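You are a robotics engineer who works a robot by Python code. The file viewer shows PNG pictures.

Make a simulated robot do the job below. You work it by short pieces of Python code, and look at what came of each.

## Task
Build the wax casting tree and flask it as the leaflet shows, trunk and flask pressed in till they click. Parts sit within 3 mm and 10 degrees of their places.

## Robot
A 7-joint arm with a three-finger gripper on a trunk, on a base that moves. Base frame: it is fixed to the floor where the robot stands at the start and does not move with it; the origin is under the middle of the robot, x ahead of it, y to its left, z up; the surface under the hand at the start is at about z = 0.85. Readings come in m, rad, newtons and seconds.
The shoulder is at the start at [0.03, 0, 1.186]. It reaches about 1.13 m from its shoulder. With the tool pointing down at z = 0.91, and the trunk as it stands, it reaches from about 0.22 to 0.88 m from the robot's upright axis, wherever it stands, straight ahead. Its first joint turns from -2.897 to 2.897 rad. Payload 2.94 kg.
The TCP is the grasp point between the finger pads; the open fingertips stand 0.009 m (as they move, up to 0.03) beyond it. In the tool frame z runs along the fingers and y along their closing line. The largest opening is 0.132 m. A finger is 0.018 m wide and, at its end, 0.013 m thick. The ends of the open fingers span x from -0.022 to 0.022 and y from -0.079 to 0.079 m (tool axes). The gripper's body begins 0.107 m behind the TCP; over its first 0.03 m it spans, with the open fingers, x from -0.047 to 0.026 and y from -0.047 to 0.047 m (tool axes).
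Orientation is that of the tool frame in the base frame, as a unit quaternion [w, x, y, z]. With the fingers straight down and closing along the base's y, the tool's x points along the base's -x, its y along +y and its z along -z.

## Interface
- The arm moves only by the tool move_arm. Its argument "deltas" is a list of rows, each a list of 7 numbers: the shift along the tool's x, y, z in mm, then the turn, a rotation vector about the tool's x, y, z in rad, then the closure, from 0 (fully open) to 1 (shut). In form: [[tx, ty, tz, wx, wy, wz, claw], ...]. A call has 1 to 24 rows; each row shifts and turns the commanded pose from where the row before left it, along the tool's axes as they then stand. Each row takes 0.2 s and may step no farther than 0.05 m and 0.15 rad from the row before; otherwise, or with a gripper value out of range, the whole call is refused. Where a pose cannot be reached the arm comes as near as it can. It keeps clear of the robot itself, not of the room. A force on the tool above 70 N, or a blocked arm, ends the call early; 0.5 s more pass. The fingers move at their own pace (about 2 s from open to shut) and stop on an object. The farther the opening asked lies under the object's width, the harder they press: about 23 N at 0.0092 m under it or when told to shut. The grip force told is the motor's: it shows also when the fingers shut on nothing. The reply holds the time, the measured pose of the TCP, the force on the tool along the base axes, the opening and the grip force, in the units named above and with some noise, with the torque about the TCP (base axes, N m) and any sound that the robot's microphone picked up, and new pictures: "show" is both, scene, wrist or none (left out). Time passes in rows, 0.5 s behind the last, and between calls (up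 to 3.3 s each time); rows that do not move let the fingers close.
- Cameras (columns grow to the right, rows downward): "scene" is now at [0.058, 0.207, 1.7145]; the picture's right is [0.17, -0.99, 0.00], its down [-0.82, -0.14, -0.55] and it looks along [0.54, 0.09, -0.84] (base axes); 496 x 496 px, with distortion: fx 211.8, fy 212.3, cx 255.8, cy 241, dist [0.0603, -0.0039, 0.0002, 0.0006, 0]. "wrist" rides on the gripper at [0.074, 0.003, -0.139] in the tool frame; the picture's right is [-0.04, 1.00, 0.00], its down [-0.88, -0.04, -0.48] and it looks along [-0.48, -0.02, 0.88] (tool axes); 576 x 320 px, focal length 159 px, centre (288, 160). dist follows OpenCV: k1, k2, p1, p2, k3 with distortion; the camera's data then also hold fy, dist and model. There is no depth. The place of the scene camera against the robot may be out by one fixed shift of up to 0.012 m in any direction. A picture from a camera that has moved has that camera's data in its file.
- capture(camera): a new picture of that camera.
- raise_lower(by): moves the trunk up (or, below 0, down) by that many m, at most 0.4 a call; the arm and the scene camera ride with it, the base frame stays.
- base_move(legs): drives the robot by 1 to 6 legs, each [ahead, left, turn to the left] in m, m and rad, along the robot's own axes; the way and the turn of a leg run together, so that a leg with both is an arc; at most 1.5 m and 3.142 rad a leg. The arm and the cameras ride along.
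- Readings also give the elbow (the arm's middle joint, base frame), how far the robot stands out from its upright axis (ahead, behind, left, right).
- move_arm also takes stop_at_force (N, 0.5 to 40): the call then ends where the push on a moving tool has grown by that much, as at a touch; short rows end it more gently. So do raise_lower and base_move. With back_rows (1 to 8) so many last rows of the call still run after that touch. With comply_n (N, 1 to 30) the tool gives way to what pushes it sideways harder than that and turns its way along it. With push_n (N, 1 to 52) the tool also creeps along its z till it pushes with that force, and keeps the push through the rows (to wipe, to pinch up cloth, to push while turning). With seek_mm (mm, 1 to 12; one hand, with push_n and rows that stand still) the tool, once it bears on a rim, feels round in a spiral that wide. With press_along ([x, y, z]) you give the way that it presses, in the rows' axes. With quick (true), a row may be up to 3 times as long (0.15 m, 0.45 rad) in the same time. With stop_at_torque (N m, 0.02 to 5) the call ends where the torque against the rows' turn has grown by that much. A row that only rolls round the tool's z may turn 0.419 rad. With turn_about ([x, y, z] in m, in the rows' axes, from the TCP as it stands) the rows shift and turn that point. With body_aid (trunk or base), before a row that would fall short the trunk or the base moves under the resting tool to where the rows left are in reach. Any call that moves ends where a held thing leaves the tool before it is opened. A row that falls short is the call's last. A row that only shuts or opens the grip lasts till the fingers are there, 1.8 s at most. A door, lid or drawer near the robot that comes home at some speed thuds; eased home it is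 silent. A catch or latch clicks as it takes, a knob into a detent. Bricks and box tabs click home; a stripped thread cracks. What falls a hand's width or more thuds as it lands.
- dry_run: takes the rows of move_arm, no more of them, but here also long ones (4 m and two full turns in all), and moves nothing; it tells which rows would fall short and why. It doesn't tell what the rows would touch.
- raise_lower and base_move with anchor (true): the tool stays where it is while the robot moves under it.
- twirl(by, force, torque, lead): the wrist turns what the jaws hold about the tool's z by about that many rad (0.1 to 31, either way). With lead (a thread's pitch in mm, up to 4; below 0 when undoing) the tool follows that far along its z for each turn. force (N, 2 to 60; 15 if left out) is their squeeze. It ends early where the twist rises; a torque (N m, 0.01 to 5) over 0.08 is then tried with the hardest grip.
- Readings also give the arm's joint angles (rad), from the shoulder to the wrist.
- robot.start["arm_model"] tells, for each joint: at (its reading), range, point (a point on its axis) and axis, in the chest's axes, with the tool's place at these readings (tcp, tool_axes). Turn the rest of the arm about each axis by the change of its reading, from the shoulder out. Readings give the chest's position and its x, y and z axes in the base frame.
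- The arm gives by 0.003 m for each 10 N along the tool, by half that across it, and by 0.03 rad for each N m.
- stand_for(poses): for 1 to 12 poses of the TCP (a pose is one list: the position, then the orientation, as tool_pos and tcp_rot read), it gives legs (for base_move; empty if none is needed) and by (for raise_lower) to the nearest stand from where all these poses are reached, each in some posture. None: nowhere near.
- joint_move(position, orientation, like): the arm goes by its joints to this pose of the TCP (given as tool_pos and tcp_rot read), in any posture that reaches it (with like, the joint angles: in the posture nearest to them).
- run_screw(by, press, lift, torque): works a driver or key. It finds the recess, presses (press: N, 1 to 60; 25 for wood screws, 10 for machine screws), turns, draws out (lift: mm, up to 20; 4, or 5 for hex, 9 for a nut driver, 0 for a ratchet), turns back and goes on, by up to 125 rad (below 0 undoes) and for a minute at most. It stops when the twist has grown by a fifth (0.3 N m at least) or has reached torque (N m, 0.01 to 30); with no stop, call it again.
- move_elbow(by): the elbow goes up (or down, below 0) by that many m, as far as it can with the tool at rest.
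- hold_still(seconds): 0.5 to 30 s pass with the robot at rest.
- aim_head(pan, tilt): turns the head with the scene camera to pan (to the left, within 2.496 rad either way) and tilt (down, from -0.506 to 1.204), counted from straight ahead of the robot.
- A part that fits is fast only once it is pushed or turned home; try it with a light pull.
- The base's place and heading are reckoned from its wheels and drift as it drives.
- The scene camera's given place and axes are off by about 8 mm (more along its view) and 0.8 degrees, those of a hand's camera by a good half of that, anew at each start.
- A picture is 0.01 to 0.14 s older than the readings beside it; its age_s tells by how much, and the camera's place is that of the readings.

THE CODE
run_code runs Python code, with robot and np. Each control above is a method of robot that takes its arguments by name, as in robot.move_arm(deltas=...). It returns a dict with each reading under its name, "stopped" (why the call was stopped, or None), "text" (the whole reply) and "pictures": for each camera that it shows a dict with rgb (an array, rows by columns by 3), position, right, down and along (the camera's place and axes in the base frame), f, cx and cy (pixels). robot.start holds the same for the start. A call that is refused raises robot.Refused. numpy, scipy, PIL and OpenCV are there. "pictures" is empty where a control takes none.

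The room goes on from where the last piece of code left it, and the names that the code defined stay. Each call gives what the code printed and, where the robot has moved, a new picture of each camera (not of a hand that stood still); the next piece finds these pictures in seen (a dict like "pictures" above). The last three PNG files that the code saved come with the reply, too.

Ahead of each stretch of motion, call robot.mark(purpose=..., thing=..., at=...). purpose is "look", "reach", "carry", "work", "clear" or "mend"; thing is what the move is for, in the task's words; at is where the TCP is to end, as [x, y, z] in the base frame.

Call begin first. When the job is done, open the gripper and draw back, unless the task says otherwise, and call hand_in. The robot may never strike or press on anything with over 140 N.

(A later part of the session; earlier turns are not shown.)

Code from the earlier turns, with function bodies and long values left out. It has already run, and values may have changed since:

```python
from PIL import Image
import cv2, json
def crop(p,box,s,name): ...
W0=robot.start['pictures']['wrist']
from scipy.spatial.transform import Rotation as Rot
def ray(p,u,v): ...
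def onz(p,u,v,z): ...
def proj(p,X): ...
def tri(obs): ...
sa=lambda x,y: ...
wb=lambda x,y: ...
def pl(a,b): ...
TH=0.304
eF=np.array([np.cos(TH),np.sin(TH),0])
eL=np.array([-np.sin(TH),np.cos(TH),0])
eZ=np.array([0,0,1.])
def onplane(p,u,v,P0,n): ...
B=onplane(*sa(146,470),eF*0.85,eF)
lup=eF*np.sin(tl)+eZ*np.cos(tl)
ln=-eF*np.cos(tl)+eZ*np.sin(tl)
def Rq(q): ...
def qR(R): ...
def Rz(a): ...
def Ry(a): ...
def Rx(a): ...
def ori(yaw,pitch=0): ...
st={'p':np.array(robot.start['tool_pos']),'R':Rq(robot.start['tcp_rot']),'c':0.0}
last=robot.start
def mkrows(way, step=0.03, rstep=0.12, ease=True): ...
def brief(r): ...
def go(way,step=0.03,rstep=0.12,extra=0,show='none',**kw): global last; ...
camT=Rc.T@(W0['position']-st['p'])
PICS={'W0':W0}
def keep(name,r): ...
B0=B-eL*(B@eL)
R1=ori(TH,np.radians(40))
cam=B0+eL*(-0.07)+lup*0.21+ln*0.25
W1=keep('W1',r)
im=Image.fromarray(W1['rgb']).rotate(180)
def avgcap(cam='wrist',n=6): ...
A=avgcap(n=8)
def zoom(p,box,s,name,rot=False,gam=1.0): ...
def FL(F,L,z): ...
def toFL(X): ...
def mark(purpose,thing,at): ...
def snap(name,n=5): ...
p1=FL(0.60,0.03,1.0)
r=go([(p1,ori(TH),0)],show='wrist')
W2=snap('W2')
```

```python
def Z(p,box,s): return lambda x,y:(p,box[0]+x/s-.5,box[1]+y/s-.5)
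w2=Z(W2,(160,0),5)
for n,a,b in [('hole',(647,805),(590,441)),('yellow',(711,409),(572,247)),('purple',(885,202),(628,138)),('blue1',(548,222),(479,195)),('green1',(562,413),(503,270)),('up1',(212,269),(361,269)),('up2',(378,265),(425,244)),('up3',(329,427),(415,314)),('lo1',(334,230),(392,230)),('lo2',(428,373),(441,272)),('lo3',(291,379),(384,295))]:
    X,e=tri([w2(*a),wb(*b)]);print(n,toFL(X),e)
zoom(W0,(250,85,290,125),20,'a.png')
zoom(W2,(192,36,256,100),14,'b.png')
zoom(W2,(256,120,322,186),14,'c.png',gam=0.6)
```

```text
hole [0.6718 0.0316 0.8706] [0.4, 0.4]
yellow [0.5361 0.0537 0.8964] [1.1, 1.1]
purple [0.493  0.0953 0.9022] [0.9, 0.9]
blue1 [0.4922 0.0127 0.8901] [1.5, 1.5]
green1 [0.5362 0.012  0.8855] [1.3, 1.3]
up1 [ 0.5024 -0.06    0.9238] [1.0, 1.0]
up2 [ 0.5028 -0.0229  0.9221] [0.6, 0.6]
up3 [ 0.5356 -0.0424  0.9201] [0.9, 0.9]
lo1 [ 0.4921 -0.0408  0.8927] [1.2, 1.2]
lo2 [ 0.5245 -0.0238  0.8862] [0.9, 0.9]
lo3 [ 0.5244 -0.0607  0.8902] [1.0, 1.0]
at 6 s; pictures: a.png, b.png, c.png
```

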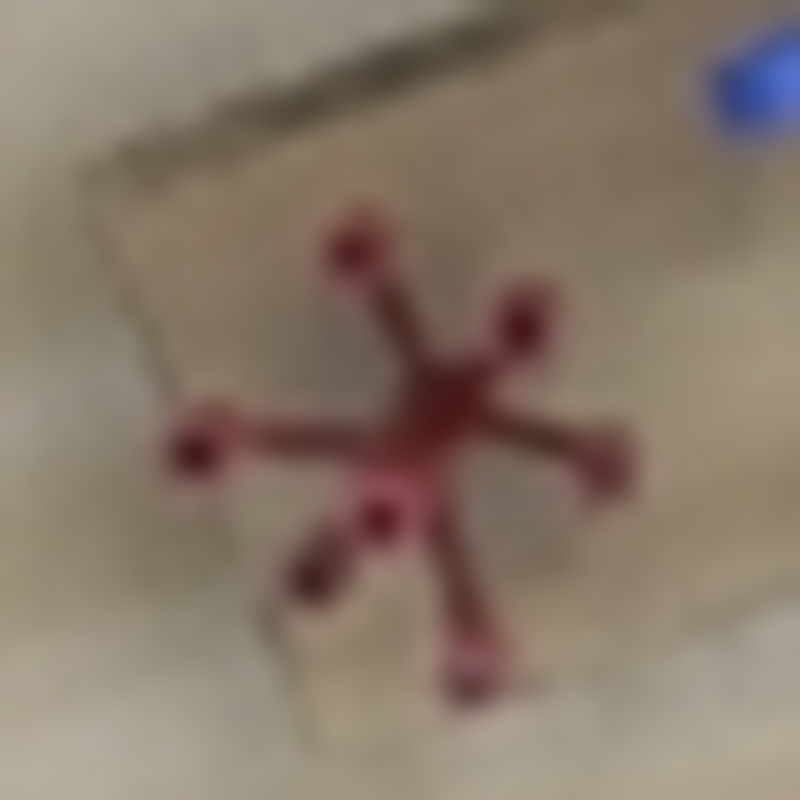

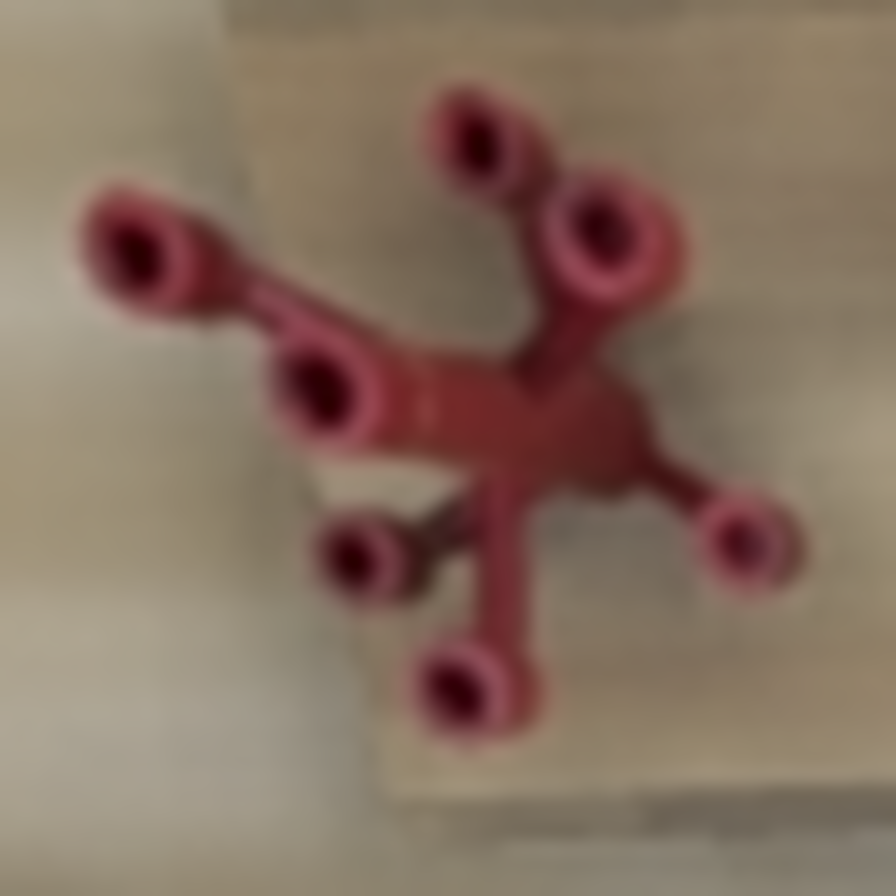

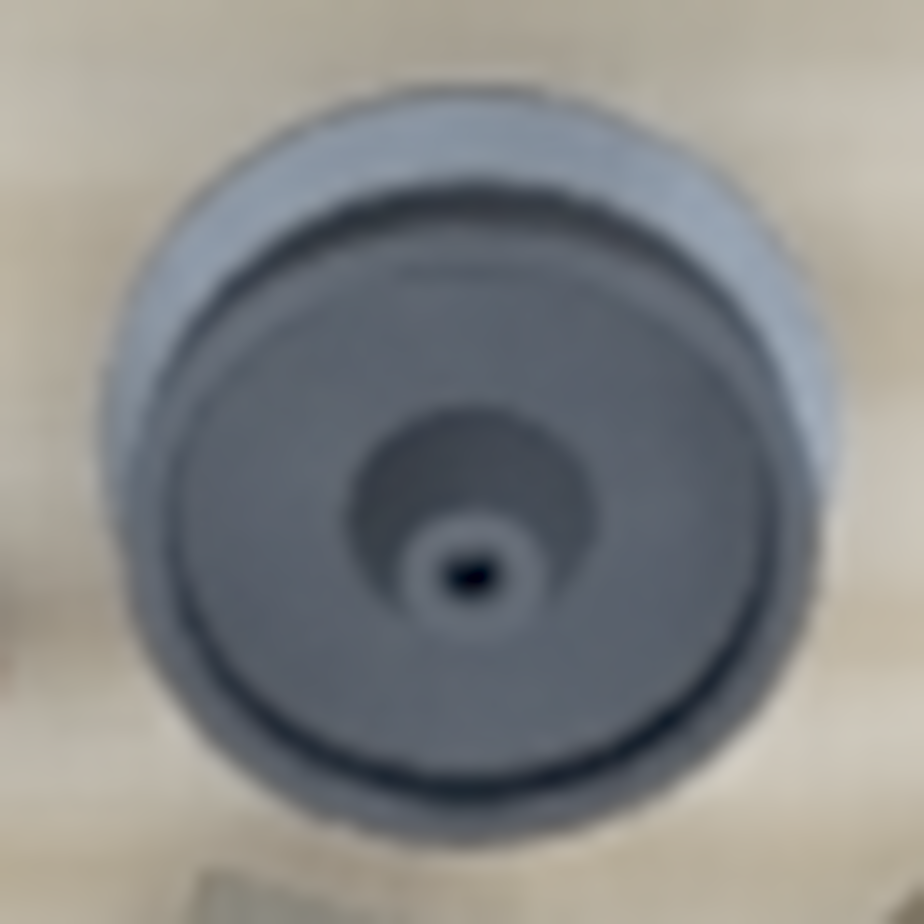

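```python
zoom(PICS['W2'],(345,120,475,250),8,'a.png',gam=0.6)
zoom(A,(120,140,240,260),8,'b.png',gam=0.6)
zoom(A,(345,120,475,250),8,'c.png',gam=0.6)
for k,p in PICS.items():
    R=p['cR'];print(k,R.T@(p['position']-p['cp']),R.T@p['right'],R.T@p['down'],R.T@p['along'])
    R=p['tR'];print(k,R.T@(p['position']-p['tp']),R.T@p['right'],R.T@p['down'],R.T@p['along'])
```

```text
W0 [ 0.0739  0.0048 -0.1384] [-0.0432  0.9991 -0.002 ] [-0.8782 -0.039  -0.4767] [-0.4763 -0.0188  0.8791]
W0 [ 0.0739  0.0048 -0.1384] [-0.0432  0.9991 -0.002 ] [-0.8782 -0.039  -0.4767] [-0.4763 -0.0188  0.8791]
W1 [ 0.0736  0.0051 -0.1364] [-0.044   0.999   0.0014] [-0.8803 -0.0381 -0.4729] [-0.4724 -0.0221  0.8811]
W1 [ 0.0741  0.0032 -0.1392] [-0.0436  0.9991 -0.0002] [-0.8789 -0.0384 -0.4754] [-0.475  -0.0206  0.8797]
W2 [ 0.0734  0.0052 -0.1382] [-0.0448  0.999  -0.0055] [-0.879 -0.042 -0.475] [-0.4748 -0.0164  0.88  ]
W2 [ 0.074   0.0047 -0.1391] [-0.0418  0.9991 -0.0013] [-0.8785 -0.0373 -0.4764] [-0.476  -0.0187  0.8793]
at 6 s; pictures: a.png, b.png, c.png
```

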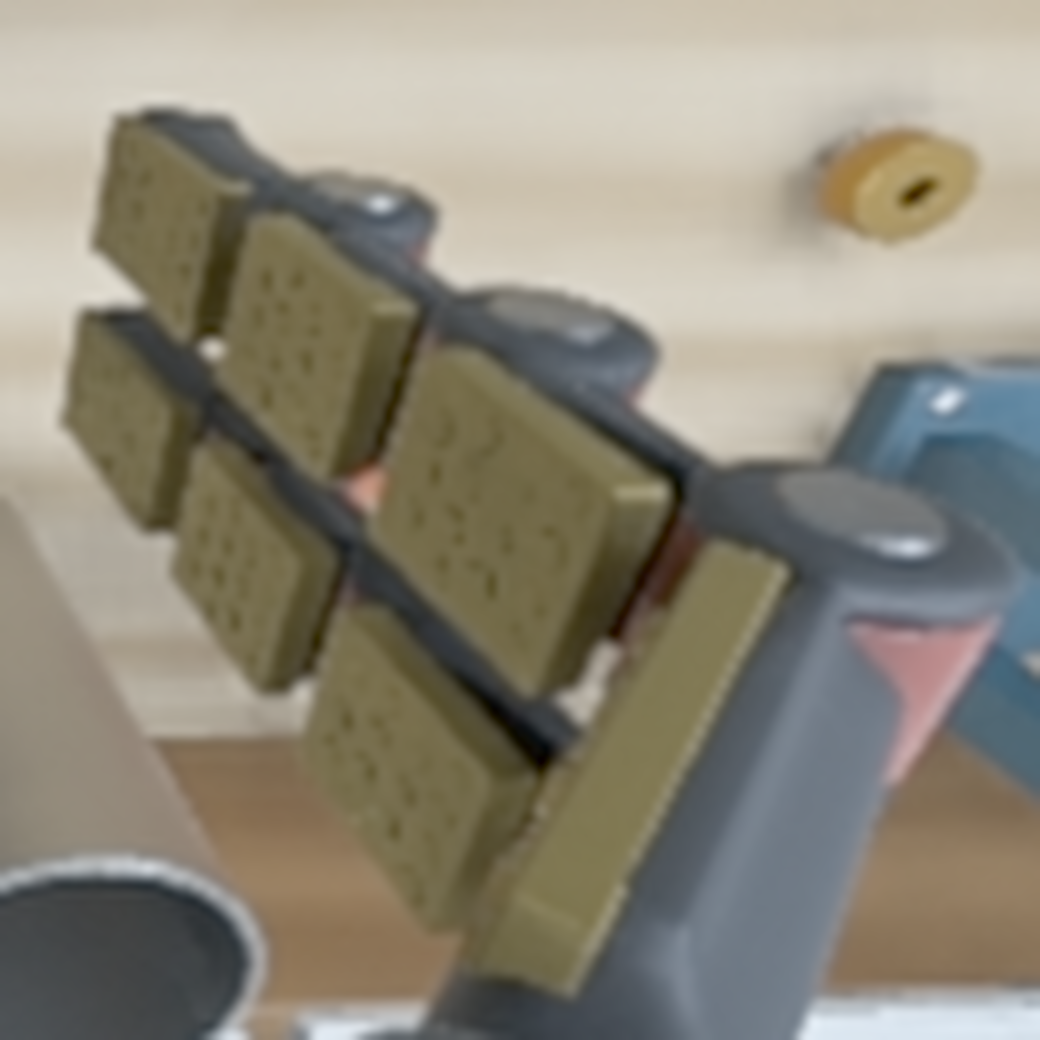

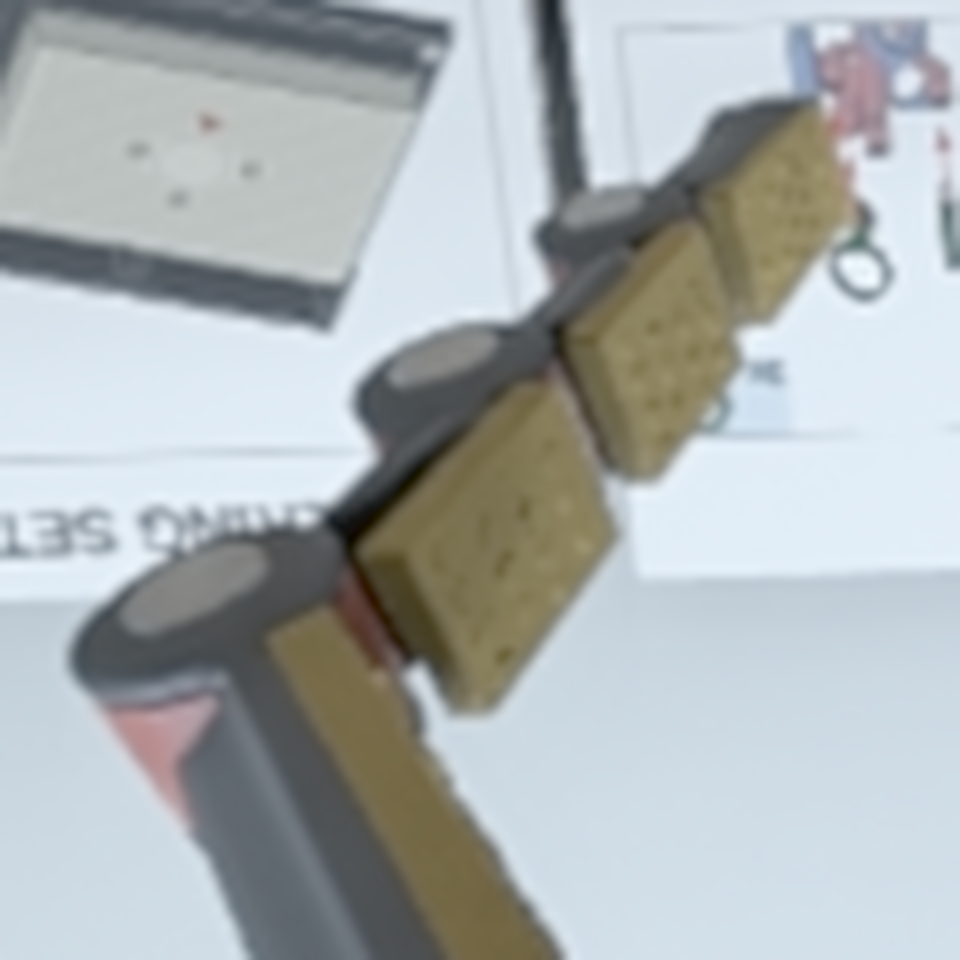

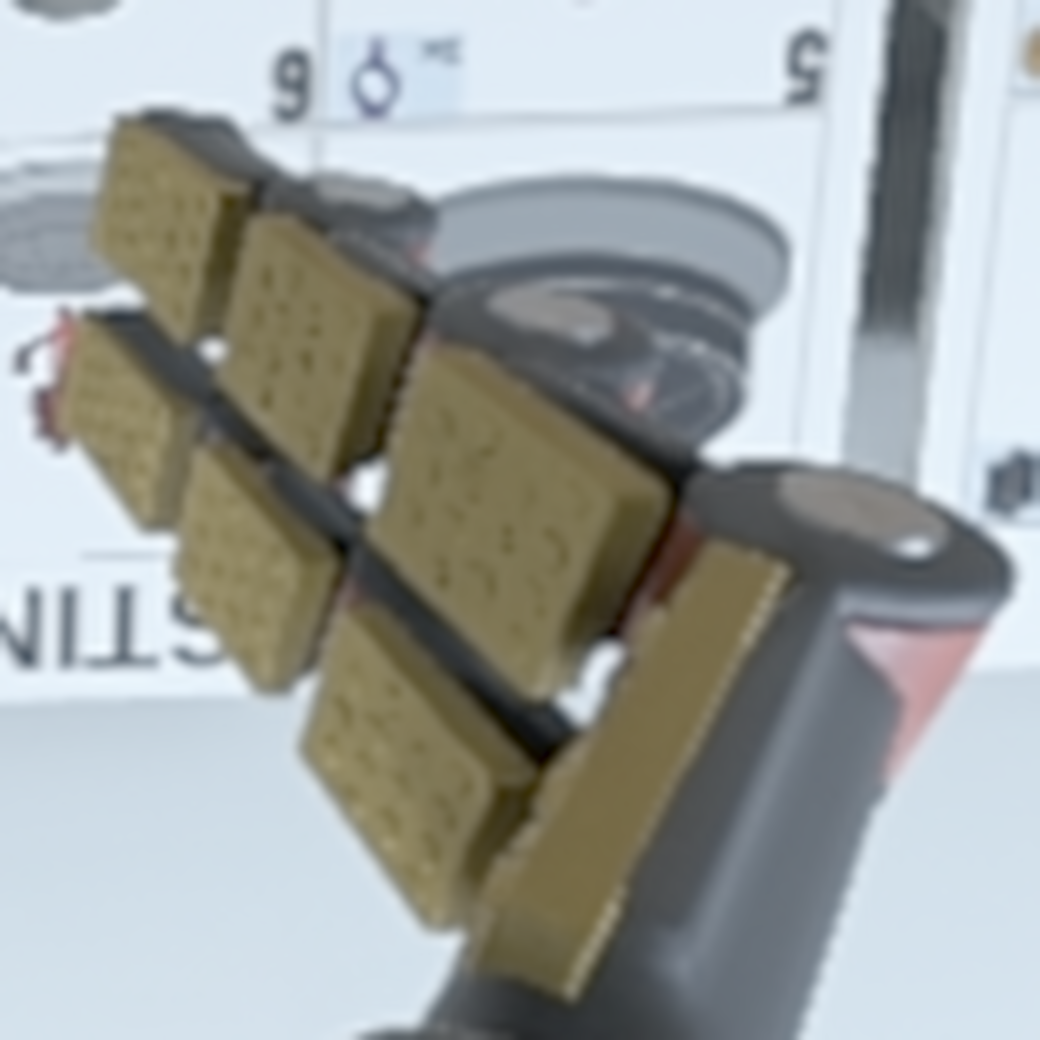

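```python
Rm=np.array([[-0.043,0.9991,-0.001],[-0.8785,-0.0382,-0.4762],[-0.4758,-0.0194,0.8794]]).T
U,_,Vt=np.linalg.svd(Rm);Rm=U@Vt; tm=np.array([0.074,0.0033,-0.139])
CT=dict(position=tm,right=Rm[:,0],down=Rm[:,1],along=Rm[:,2],f=159.1,cx=288.,cy=160.)
zc=Z(CT,(345,120),8);zb=Z(CT,(120,140),8);ey=np.array([0,1.,0])
for a in [(115,122),(92,243),(222,187),(186,340),(80,318),(62,418),(180,408),(148,527),(252,220),(216,368),(380,310),(325,482),(428,350),(370,522),(615,492),(530,700),(348,605),(303,748),(490,772),(432,930)]:
    print(a,onplane(*zc(*a),ey*0.0661,ey)*1000)
for a in [(818,103),(850,213),(722,192),(768,318),(692,222),(740,358),(592,342),(652,478),(550,378),(615,535),(392,552),(485,712)]:
    print(a,onplane(*zb(*a),-ey*0.0661,ey)*1000)
```

```text
(115, 122) [22.28   66.1    -0.1351]
(92, 243) [ 6.8684 66.1     0.2801]
(222, 187) [ 24.6139  66.1    -25.2966]
(186, 340) [  7.6048  66.1    -24.9994]
(80, 318) [-3.1979 66.1    -0.0606]
(62, 418) [-17.941   66.1      0.0234]
(180, 408) [  0.4682  66.1    -26.7449]
(148, 527) [-15.6988  66.1    -25.7866]
(252, 220) [ 23.9054  66.1    -31.5284]
(216, 368) [  8.0624  66.1    -31.45  ]
(380, 310) [ 25.0498  66.1    -51.4475]
(325, 482) [  8.4781  66.1    -51.1162]
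(428, 350) [ 24.9752  66.1    -57.6161]
(370, 522) [  9.1341  66.1    -57.4747]
(615, 492) [ 25.5113  66.1    -75.9986]
(530, 700) [  8.7899  66.1    -76.3841]
(348, 605) [  1.0792  66.1    -58.0376]
(303, 748) [-14.967   66.1    -58.3048]
(490, 772) [  1.3943  66.1    -75.801 ]
(432, 930) [-14.4184  66.1    -76.6116]
(818, 103) [  7.4599 -66.1      5.4387]
(850, 213) [ -9.039  -66.1      6.1494]
(722, 192) [  9.714  -66.1    -21.0909]
(768, 318) [ -7.4347 -66.1    -19.9711]
(692, 222) [ 10.0963 -66.1    -27.9172]
(740, 358) [ -7.3608 -66.1    -27.5244]
(592, 342) [  9.6633 -66.1    -47.6981]
(652, 478) [ -6.7157 -66.1    -47.0161]
(550, 378) [ 10.5287 -66.1    -53.893 ]
(615, 535) [ -6.9819 -66.1    -54.123 ]
(392, 552) [ 10.8338 -66.1    -73.7361]
(485, 712) [ -6.253  -66.1    -73.3284]
at 6 s; pictures: none, as the robot has not moved
```

```python
p1=FL(0.5137,-0.0417,1.0)
mark('reach','trunk',p1)
r=go([(p1,ori(TH),0.75)],extra=5,show='none');W3=snap('W3')
zoom(W3,(200,60,400,260),5,'a.png',gam=0.8)
```

```text
{'time_s': 8.1, 'tool_pos': [0.5022, 0.1125, 1.0008], 'tcp_rot': [0.0, -0.152, 0.988, -0.001], 'ft_force': [0.5, 0.0, -0.2], 'wrist_torque': [-0.04, 0.03, 0.01], 'finger_gap': 0.0329, 'gripper_force': 0.0, 'stopped': None}
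   mean force : [-0.37, -0.35, -0.1]
   joints allow a turn about the tool's z of : [2.967, -2.793]
at 8 s; pictures: scene, wrist, a.png
```

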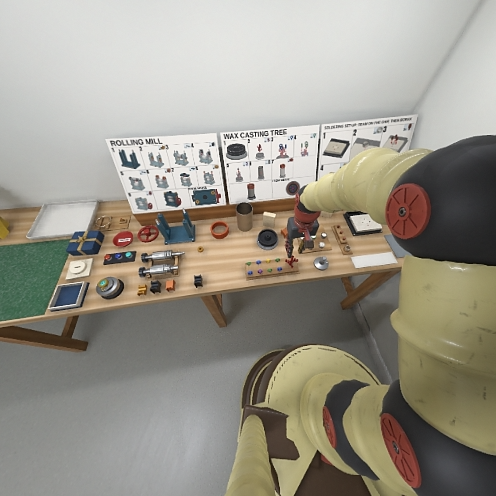

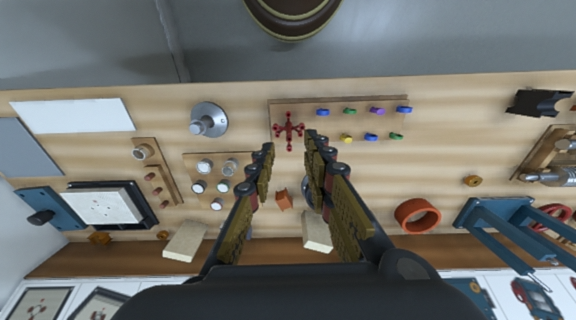

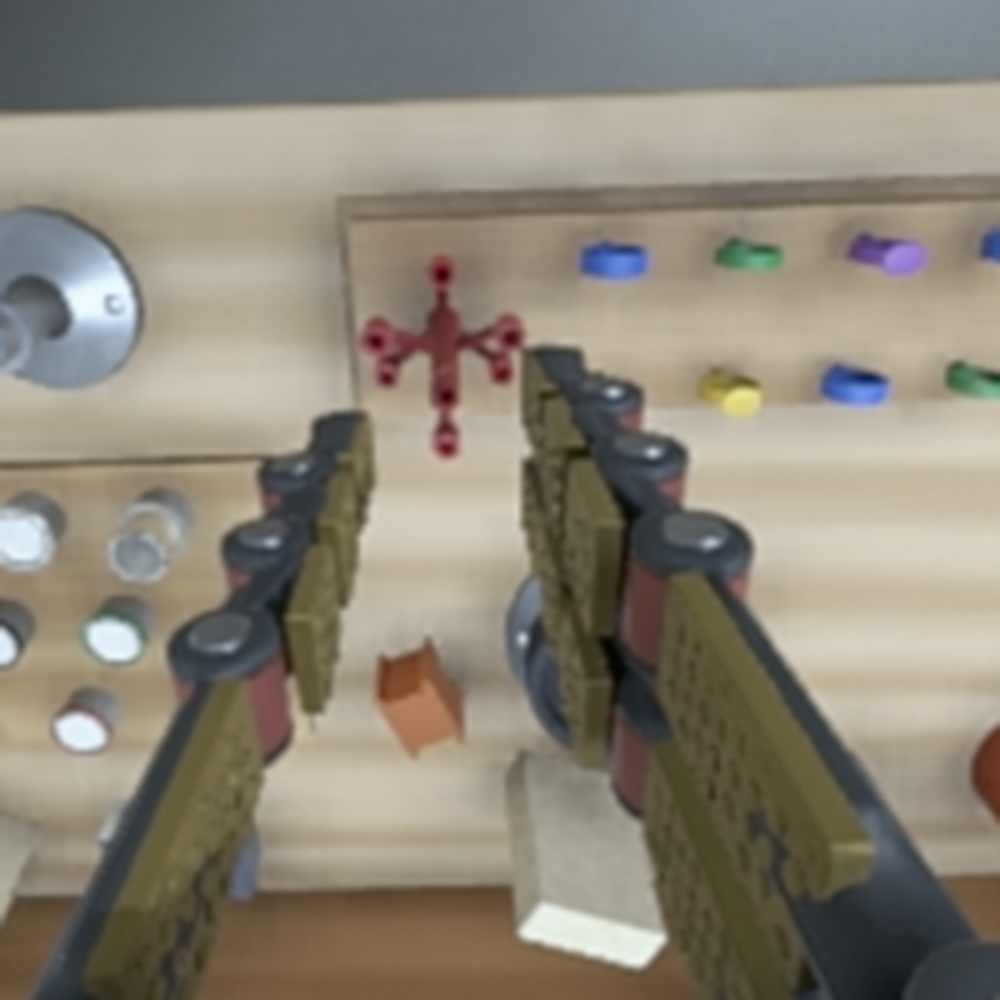

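```python
def ortho(p,F0,F1,L0,L1,z,res=0.0005):
    # picture-like layout: columns = L growing, rows = F growing
    Ls=np.arange(L0,L1,res);Fs=np.arange(F0,F1,res)
    LL,FF=np.meshgrid(Ls,Fs);X=FF[...,None]*eF+LL[...,None]*eL+z*eZ
    uv=proj(p,X.reshape(-1,3)).reshape(len(Fs),len(Ls),2).astype(np.float32)
    return cv2.remap(np.asarray(p['rgb'],np.float32),uv[...,0],uv[...,1],cv2.INTER_CUBIC)
def sv(a,n,gam=1): Image.fromarray((255*(np.clip(a,0,255)/255)**gam).astype(np.uint8)).save(n)
for p,n in [(W0,'a'),(W2,'b'),(W3,'c')]:
    sv(ortho(p,0.44,0.86,-0.5,0.4,0.85,0.0006),n+'.png')
p=W3
R=p['cR'];print(R.T@(p['position']-p['cp']),R.T@p['right'],R.T@p['down'],R.T@p['along'])
R=p['tR'];print(R.T@(p['position']-p['tp']),R.T@p['right'],R.T@p['down'],R.T@p['along'])
```

```text
[ 0.0761  0.0025 -0.1399] [-0.0408  0.9991  0.    ] [-0.8786 -0.036  -0.4761] [-0.4757 -0.0195  0.8794]
[ 0.0753  0.0036 -0.1391] [-0.0421  0.999  -0.002 ] [-0.8784 -0.038  -0.4763] [-0.4759 -0.0184  0.8793]
at 8 s; pictures: a.png, b.png, c.png
```

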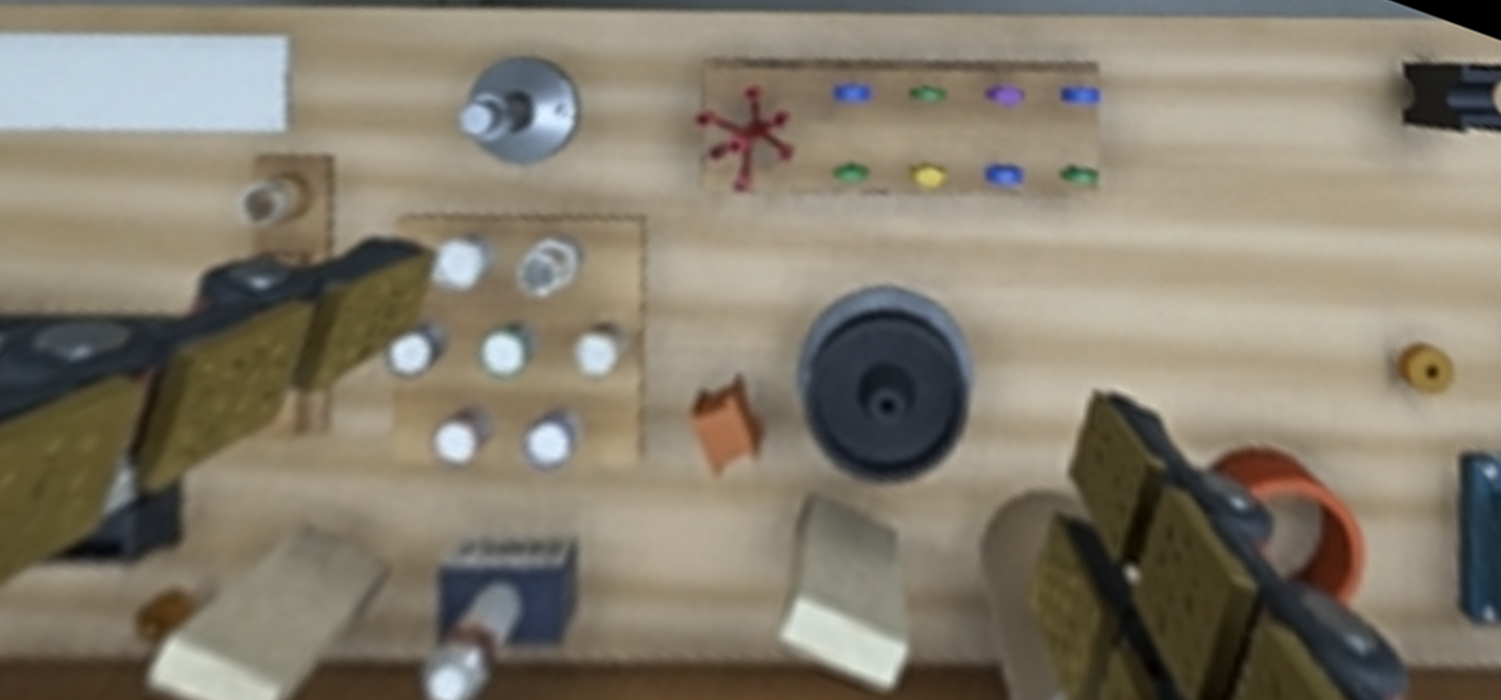

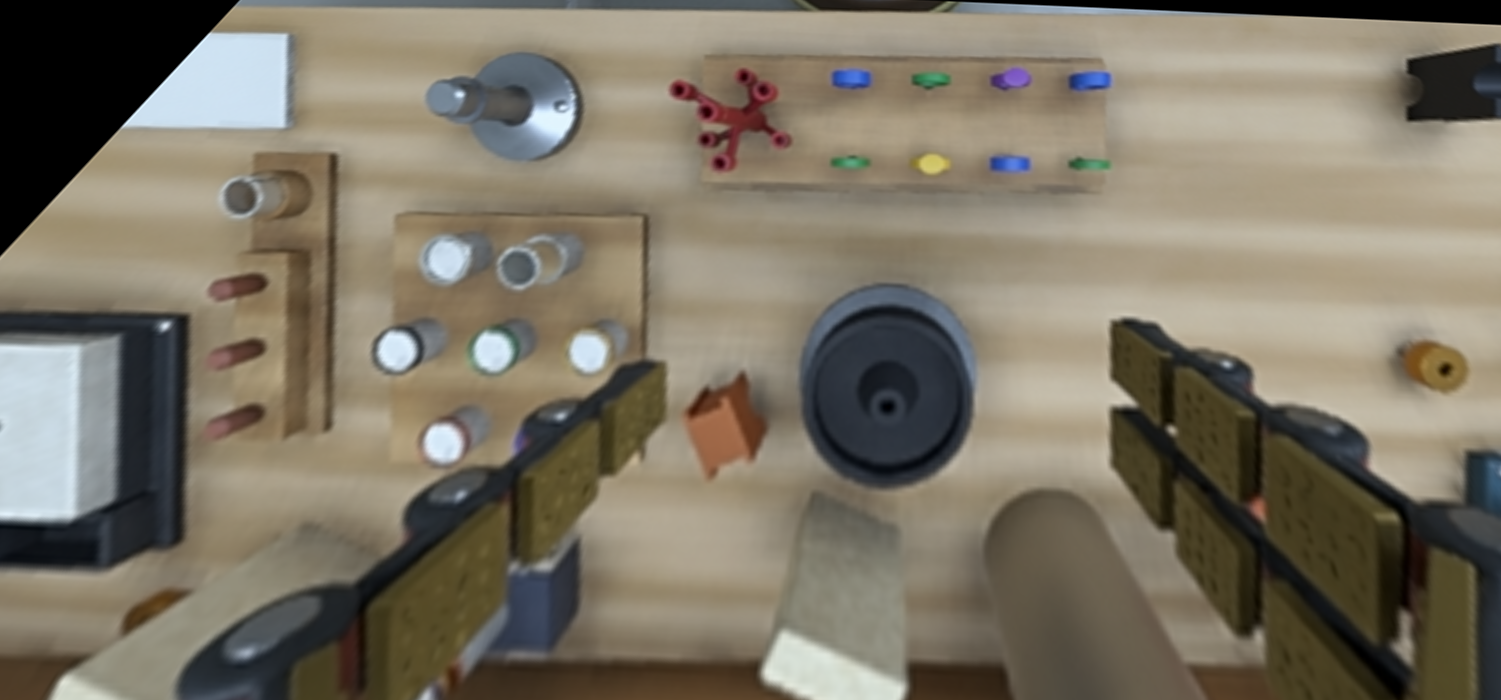

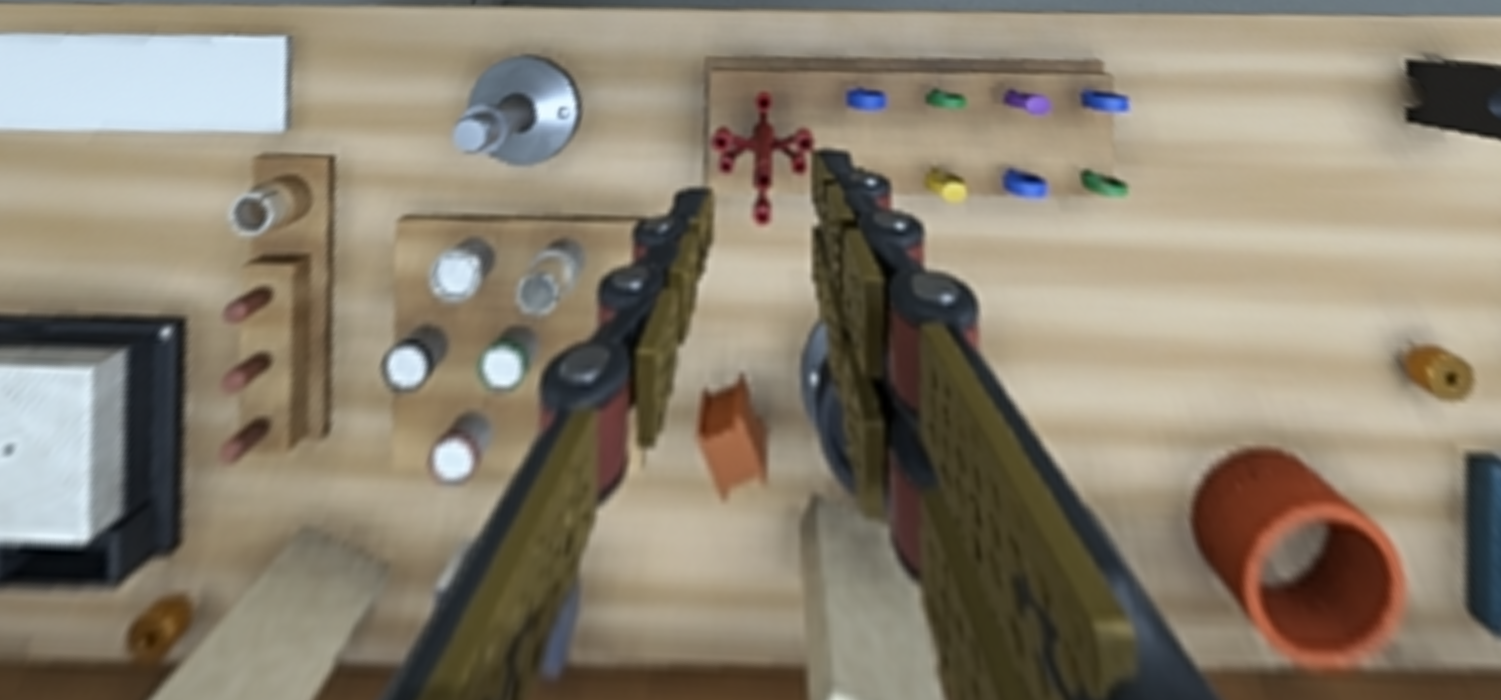

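```python
from scipy.optimize import least_squares
from scipy import ndimage as ndi
def o2uv(p,x,y,F0=0.44,L0=-0.5,res=0.0006,z=0.85): return proj(p,FL(F0+y*res,L0+x*res,z))[0]
def blob(p,uv,z,rad,sign,ch=None,res=0.0002,search=None):
    # centre of a level disc (radius rad) at height z, by a centre-surround filter in the rectified picture
    X=toFL(onz(p,uv[0],uv[1],z));h=rad*3+0.004
    o=ortho(p,X[0]-h,X[0]+h,X[1]-h,X[1]+h,z,res)
    g=o@np.array(ch if ch is not None else [.3,.59,.11],np.float32)
    n=int(rad*1.5/res)+2;yy,xx=np.mgrid[-n:n+1,-n:n+1];rr=np.hypot(xx,yy)*res
    a=(rr<=rad).astype(np.float32);b=((rr>rad)&(rr<=rad*1.5)).astype(np.float32);k=a/a.sum()-b/b.sum()
    s=sign*cv2.filter2D(g.astype(np.float32),-1,k);s=ndi.gaussian_filter(s,1)
    yy,xx=np.mgrid[:s.shape[0],:s.shape[1]];s[np.hypot(xx*res-h,yy*res-h)>(search or 0.0025)]=-1e9
    i,j=np.unravel_index(s.argmax(),s.shape)
    return proj(p,FL(X[0]-h+i*res,X[1]-h+j*res,z))[0]
OBS={}
raw={
'up1':(0.922,0.002,-1,[(703,119),(679,90),(721,141)]),
'up2':(0.922,0.002,-1,[(781,119),(763,90),(805,141)]),
'up3':(0.922,0.002,-1,[(741,185),(719,163),(762,215)]),
'lo1':(0.89,0.002,-1,[(752,93),(744,76),(764,101)]),
'lo2':(0.89,0.002,-1,[(786,153),(781,140),(801,166)]),
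'lo3':(0.89,0.002,-1,[(715,153),(707,140),(725,166)]),
'top':(0.94,0.002,-1,[(735,146),(706,111),(762,180)]),
'hole':(0.875,0.0028,-1,[(886,404),(887,406),None]),
'nut':(0.865,0.003,-1,[(1431,371),(1445,369),(1451,379)]),
'j1':(0.88,0.009,1,[(457,265),(446,259),(455,274)]),
'j2':(0.88,0.009,1,[(409,354),(398,350),(406,367)]),
'j3':(0.88,0.009,1,[(503,354),(494,350),(502,367)]),
'j4':(0.88,0.009,1,[(597,354),(589,351),None]),
'j5':(0.88,0.009,1,[(455,441),(443,441),(453,459)]),
'paper1':(0.85,0,0,[(289,37),(290,34),(287,36)]),
'paper2':(0.85,0,0,[(287,131),(287,128),(285,131)]),
'brd1':(0.853,0,0,[(333,156),(336,153),(334,155)]),
'yel':(0.896,0.005,2,[(928,175),(932,164),(952,187)]),
}
for n,(z,rad,sg,ls) in raw.items():
    for v,a in zip(['W0','W2','W3'],ls):
        if a is None: continue
        uv=o2uv(PICS[v],*a)
        if sg in(1,-1): uv2=blob(PICS[v],uv,z,rad,sg,search=0.002)
        elif sg==2: uv2=blob(PICS[v],uv,z,rad,1,ch=[.7,.7,-1],search=0.002)
        else: uv2=uv
        OBS.setdefault(n,{})[v]=uv2
    X,e=tri([(PICS[v],*uv) for v,uv in OBS[n].items()]);print(n,toFL(X),e)
# finger corners: (level, side(+1 pair / -1 thumb), finger centre sign, edge sign, u, v)
FC=[]
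for (lv,c,e,a) in [(0,1,1,(115,122)),(0,1,-1,(92,243)),(1,1,1,(222,187)),(1,1,-1,(186,340)),(0,-1,1,(80,318)),(0,-1,-1,(62,418)),(1,-1,1,(180,408)),(1,-1,-1,(148,527)),(2,1,1,(252,220)),(2,1,-1,(216,368)),(3,1,1,(380,310)),(3,1,-1,(325,482)),(2,-1,1,(200,445)),(2,-1,-1,(172,572)),(3,-1,1,(304,562)),(3,-1,-1,(264,693)),(4,1,1,(428,350)),(4,1,-1,(370,522)),(5,1,1,(615,492)),(5,1,-1,(530,700)),(4,-1,1,(348,605)),(4,-1,-1,(303,748)),(5,-1,1,(490,772)),(5,-1,-1,(432,930))]:
    FC.append((lv,1,c,e,*zc(*a)[1:]))
for i,a in enumerate([(818,103),(850,213),(722,192),(768,318),(692,222),(740,358),(592,342),(652,478),(550,378),(615,535),(392,552),(485,712)]):
    FC.append((i//2,-1,0,1-2*(i%2),*zb(*a)[1:]))
def toolpose(p):
    Rc=np.stack([p['right'],p['down'],p['along']],1);U,_,Vt=np.linalg.svd(Rc);Rc=U@Vt
    R=Rc@Rm.T;t=p['position']-R@tm
    return (t+p['tp'])/2,R
def mkcam(t,R,m,rgb=None):
    Rc=R@Rot.from_rotvec(m[3:6]).as_matrix()@Rm
    return dict(position=t+R@(tm+m[:3]),right=Rc[:,0],down=Rc[:,1],along=Rc[:,2],f=159.1*(1+m[6]),cx=288.+m[7],cy=160.+m[8],rgb=rgb,t=t,R=R)
def BA(views,usefing=True,verbose=True):
    names=[n for n in OBS if sum(v in views for v in OBS[n])>=2]
    X0=np.array([tri([(PICS[v],*uv) for v,uv in OBS[n].items() if v in views])[0] for n in names])
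    TP={v:toolpose(PICS[v]) for v in views}
    f0=np.array([[0.008,0.0661,z] for z in [0.008,-0.02,-0.027,-0.047,-0.054,-0.074]])
    x0=np.r_[np.zeros(7),-.5,-.5,0.013,f0.ravel(),np.zeros(6*len(views)),X0.ravel()]
    byv={v:([i for i,n in enumerate(names) if v in OBS[n]],np.array([OBS[n][v] for n in names if v in OBS[n]])) for v in views}
    FCa=np.array(FC)
    def unpack(x):
        m=x[:9];s=x[9];f=x[10:28].reshape(6,3);d=x[28:28+6*len(views)].reshape(-1,6);X=x[28+6*len(views):].reshape(-1,3)
        cams={v:mkcam(TP[v][0]+d[i,:3],Rot.from_rotvec(d[i,3:]).as_matrix()@TP[v][1],m,PICS[v]['rgb']) for i,v in enumerate(views)}
        return m,s,f,d,X,cams
    def res(x):
        m,s,f,d,X,cams=unpack(x)
        r=[m[:3]/0.004,m[3:6]/0.008,[m[6]/0.003,(m[7]+.5)/.3,(m[8]+.5)/.3],(d[:,:3]/0.0005).ravel(),(d[:,3:]/0.0015).ravel(),[(s-0.013)/0.0005],((f-f0)/[0.002,0.002,0.01]).ravel(),[(f[0,1]-0.0661)/0.0006,(f[0,2]-0.0085)/0.001]]
        if usefing:
            lv=FCa[:,0].astype(int);P=np.stack([FCa[:,2]*s+FCa[:,3]*f[lv,0],FCa[:,1]*f[lv,1],f[lv,2]],1)
            r.append(((proj(mkcam(np.zeros(3),np.eye(3),m),P)-FCa[:,4:])/0.6).ravel())
        for v in views:
            idx,uv=byv[v]
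            if len(idx): r.append(((proj(cams[v],X[idx])-uv)/0.25).ravel())
        return np.concatenate(r)
    so=least_squares(res,x0,loss='soft_l1',f_scale=2,x_scale='jac')
    m,s,f,d,X,cams=unpack(so.x);sd=np.sqrt(np.diag(np.linalg.inv(so.jac.T@so.jac)))
    if verbose:
        print('rms',np.sqrt(np.mean(so.fun**2)),'mount',m,'sd',sd[:9]);print('s',s,f*1000);print(d*1000)
        for i,n in enumerate(names): print(n,toFL(X[i]),sd[28+6*len(views)+3*i:][:3]*1000,[round(float(np.linalg.norm(proj(cams[v],X[i])[0]-OBS[n][v])),2) for v in OBS[n] if v in views])
    return m,cams,dict(zip(names,X))
M,CAM,PT=BA(['W0','W2','W3'])
```

```text
up1 [ 0.503  -0.0608  0.9243] [1.4, 1.0, 0.4]
up2 [ 0.5031 -0.0228  0.9257] [0.9, 0.9, 0.1]
up3 [ 0.5357 -0.0419  0.9267] [1.8, 1.5, 0.3]
lo1 [ 0.4922 -0.0417  0.8925] [1.3, 1.1, 0.3]
lo2 [ 0.525  -0.0231  0.8941] [0.8, 0.9, 0.2]
lo3 [ 0.5246 -0.0609  0.894 ] [1.1, 1.0, 0.2]
top [ 0.5137 -0.0411  0.9421] [1.8, 0.8, 0.9]
hole [0.6816 0.0322 0.8538] [0.4, 0.4]
nut [0.6536 0.3453 0.868 ] [1.2, 0.7, 0.8]
j1 [ 0.5909 -0.2116  0.8722] [1.8, 0.7, 1.3]
j2 [ 0.6404 -0.2378  0.8742] [0.7, 1.0, 0.5]
j3 [ 0.6405 -0.1855  0.8739] [0.8, 1.0, 0.8]
j4 [ 0.6425 -0.1349  0.8693] [0.1, 0.1]
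j5 [ 0.6911 -0.2122  0.8743] [0.6, 0.9, 0.6]
paper1 [ 0.4614 -0.325   0.8518] [0.8, 1.1, 0.7]
paper2 [ 0.5176 -0.3253  0.8529] [0.6, 1.0, 0.6]
brd1 [ 0.5328 -0.2996  0.8499] [1.0, 1.2, 0.3]
yel [0.5367 0.0544 0.8954] [1.1, 0.5, 0.7]
rms 0.5629712798217289 mount [-0.0016 -0.002   0.0048 -0.0015  0.0086 -0.0014  0.0005 -0.5209 -0.4104] sd [0.0008 0.0005 0.0015 0.0029 0.0037 0.0025 0.0028 0.2771 0.2946]
s 0.012739933446257828 [[  7.7278  65.9912   7.9481]
 [  8.4603  67.6399 -15.0641]
 [  8.3811  67.2783 -22.3057]
 [  8.2798  67.8532 -41.6136]
 [  8.5435  68.11   -48.    ]
 [  8.6961  68.3218 -67.2188]]
[[ 0.0145  0.6282 -0.1233  0.1894 -0.1566  0.5596]
 [ 0.1584 -0.2703  0.3381 -0.6495  0.2586 -0.4327]
 [-0.1735 -0.2816 -0.2019  0.9414  0.0489  0.1143]]
up1 [ 0.5029 -0.0616  0.9213] [0.8306 0.5926 2.0278] [0.17, 0.03, 0.06]
up2 [ 0.5031 -0.0241  0.9223] [0.7953 0.5134 2.0123] [0.21, 0.05, 0.19]
up3 [ 0.5352 -0.0428  0.9234] [0.8759 0.5525 2.0443] [0.44, 0.29, 0.11]
lo1 [ 0.4922 -0.0426  0.8896] [0.8725 0.6041 2.201 ] [0.26, 0.1, 0.16]
lo2 [ 0.5247 -0.0242  0.8909] [0.8983 0.5891 2.2294] [0.27, 0.06, 0.22]
lo3 [ 0.5243 -0.0615  0.8912] [0.9353 0.6544 2.217 ] [0.03, 0.04, 0.06]
top [ 0.5138 -0.0422  0.9384] [0.7987 0.5505 1.986 ] [0.35, 0.18, 0.46]
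hole [0.6618 0.0311 0.8857] [ 7.6148  2.6596 15.1468] [0.05, 0.03]
nut [0.6547 0.3482 0.8597] [1.3784 2.931  3.0248] [0.09, 0.09, 0.04]
j1 [ 0.59   -0.2091  0.8705] [1.658  1.5016 2.6696] [0.77, 0.28, 0.32]
j2 [ 0.6385 -0.2352  0.872 ] [1.9462 1.5218 2.6794] [0.13, 0.04, 0.08]
j3 [ 0.639  -0.1841  0.871 ] [1.8027 1.2498 2.6293] [0.16, 0.07, 0.1]
j4 [ 0.6389 -0.1312  0.8721] [2.4484 1.6711 4.1025] [0.17, 0.1]
j5 [ 0.689  -0.2102  0.8711] [2.2226 1.3921 2.743 ] [0.06, 0.02, 0.02]
paper1 [ 0.4618 -0.3218  0.851 ] [1.4443 2.3848 3.0518] [0.23, 0.08, 0.2]
paper2 [ 0.5173 -0.3218  0.8518] [1.6471 2.2461 2.9651] [0.17, 0.02, 0.11]
brd1 [ 0.532  -0.2954  0.8496] [1.6256 2.0133 2.8926] [0.19, 0.05, 0.08]
yel [0.5364 0.0531 0.8907] [0.88   0.7123 2.2699] [0.25, 0.25, 0.16]
at 8 s; pictures: none, as the robot has not moved
```

```python
CT=mkcam(np.zeros(3),np.eye(3),M)
zoom(W3,(250,105,335,190),12,'a.png',gam=0.7)
sv(ortho(CAM['W2'],0.48,0.55,-0.08,-0.0,0.938,0.0001),'b.png')
sv(ortho(CAM['W3'],0.47,0.54,-0.08,-0.0,0.938,0.0001),'c.png')
print(toFL(CAM['W3']['position']),toFL(CAM['W2']['position']))
```

```text
[ 0.4396 -0.0418  1.1348] [0.5283 0.0322 1.1337]
at 8 s; pictures: a.png, b.png, c.png
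```

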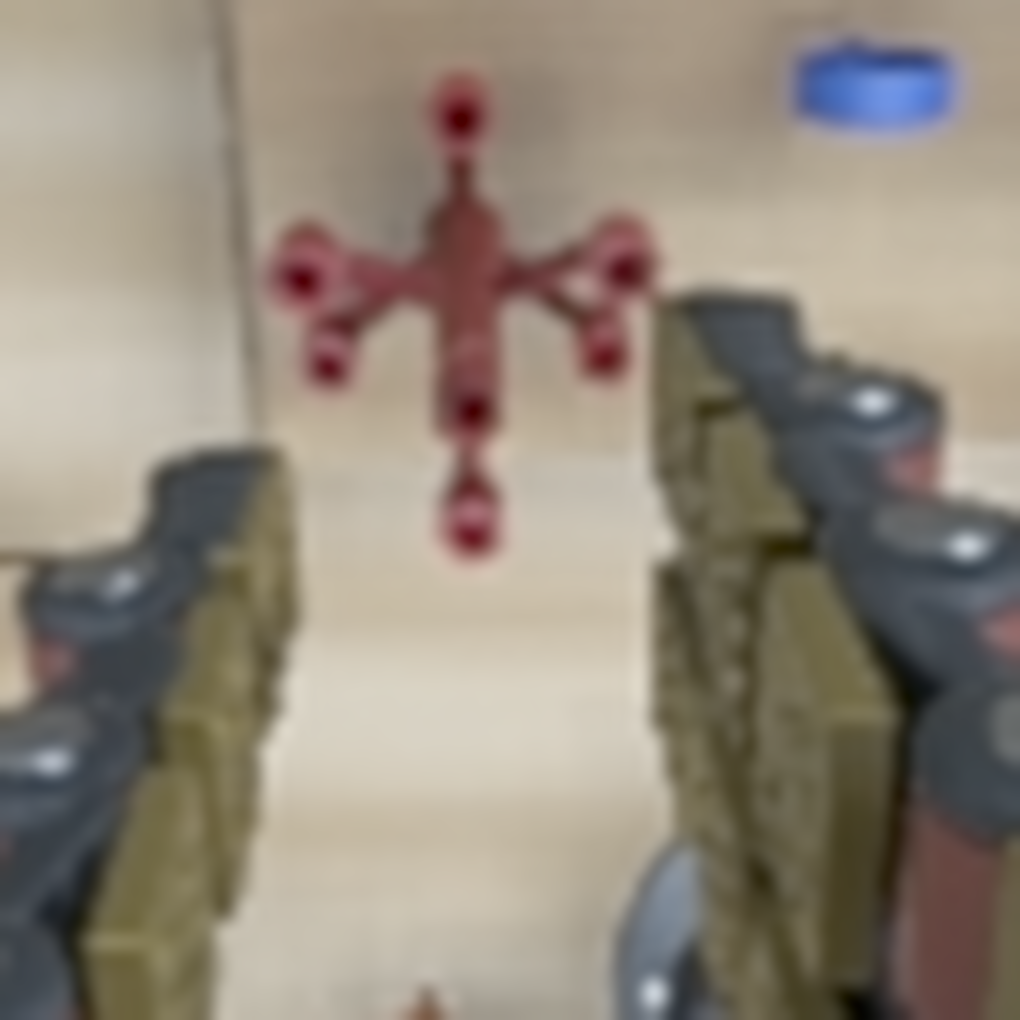

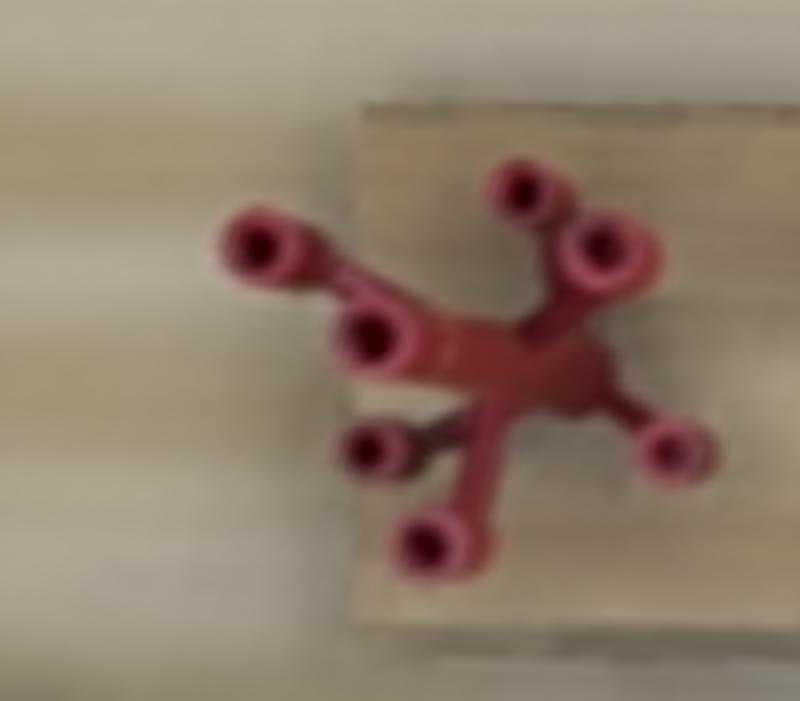

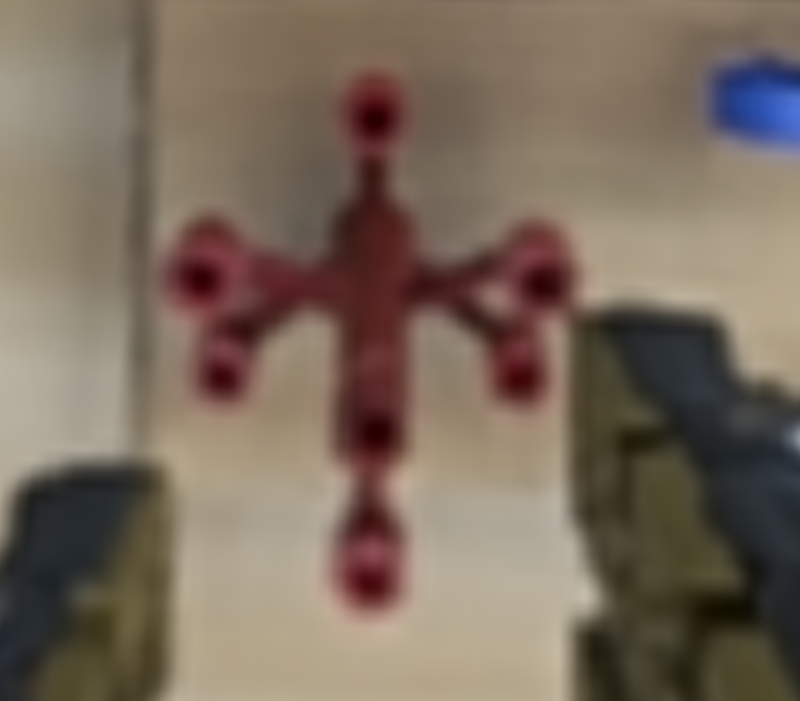

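```python
def planeimg(p,O,a,b,ra,rb,res):
    A_,B_=np.meshgrid(np.arange(*ra,res),np.arange(*rb,res));X=O+A_[...,None]*a+B_[...,None]*b
    uv=proj(p,X.reshape(-1,3)).reshape(*A_.shape,2).astype(np.float32)
    return cv2.remap(np.asarray(p['rgb'],np.float32),uv[...,0],uv[...,1],cv2.INTER_CUBIC)
def gridded(img,ra,rb,res,stp=0.005,gam=0.7):
    im=(255*(np.clip(img,0,255)/255)**gam).astype(np.uint8).copy();ov=im.copy()
    for v in np.arange(np.ceil(ra[0]/stp-1e-6)*stp,ra[1],stp):
        x=int(round((v-ra[0])/res));cv2.line(ov,(x,0),(x,im.shape[0]),(0,255,255),1);cv2.putText(im,'%d'%round(v*1000),(x+2,12),0,0.4,(255,0,0),1)
    for v in np.arange(np.ceil(rb[0]/stp-1e-6)*stp,rb[1],stp):
        y=int(round((v-rb[0])/res));cv2.line(ov,(0,y),(im.shape[1],y),(0,255,255),1);cv2.putText(im,'%d'%round(v*1000),(2,y-2),0,0.4,(255,0,0),1)
    return cv2.addWeighted(im,0.75,ov,0.25,0)
ex=np.array([1.,0,0]);ez=eZ
def toolview(p,x,name,ry=(-0.045,0.045),rz=(-0.04,0.045),res=0.0001):
    c=mkcam(np.zeros(3),np.eye(3),M,p['rgb'])
    sv(gridded(planeimg(c,ex*x,ey,ez,ry,rz,res),ry,rz,res),name)
toolview(W3,0.008,'a.png');toolview(W3,0.021,'b.png')
toolview(A,0.008,'c.png',ry=(-0.1,-0.04),rz=(-0.06,0.025))
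```

```text
at 8 s; pictures: a.png, b.png, c.png
```

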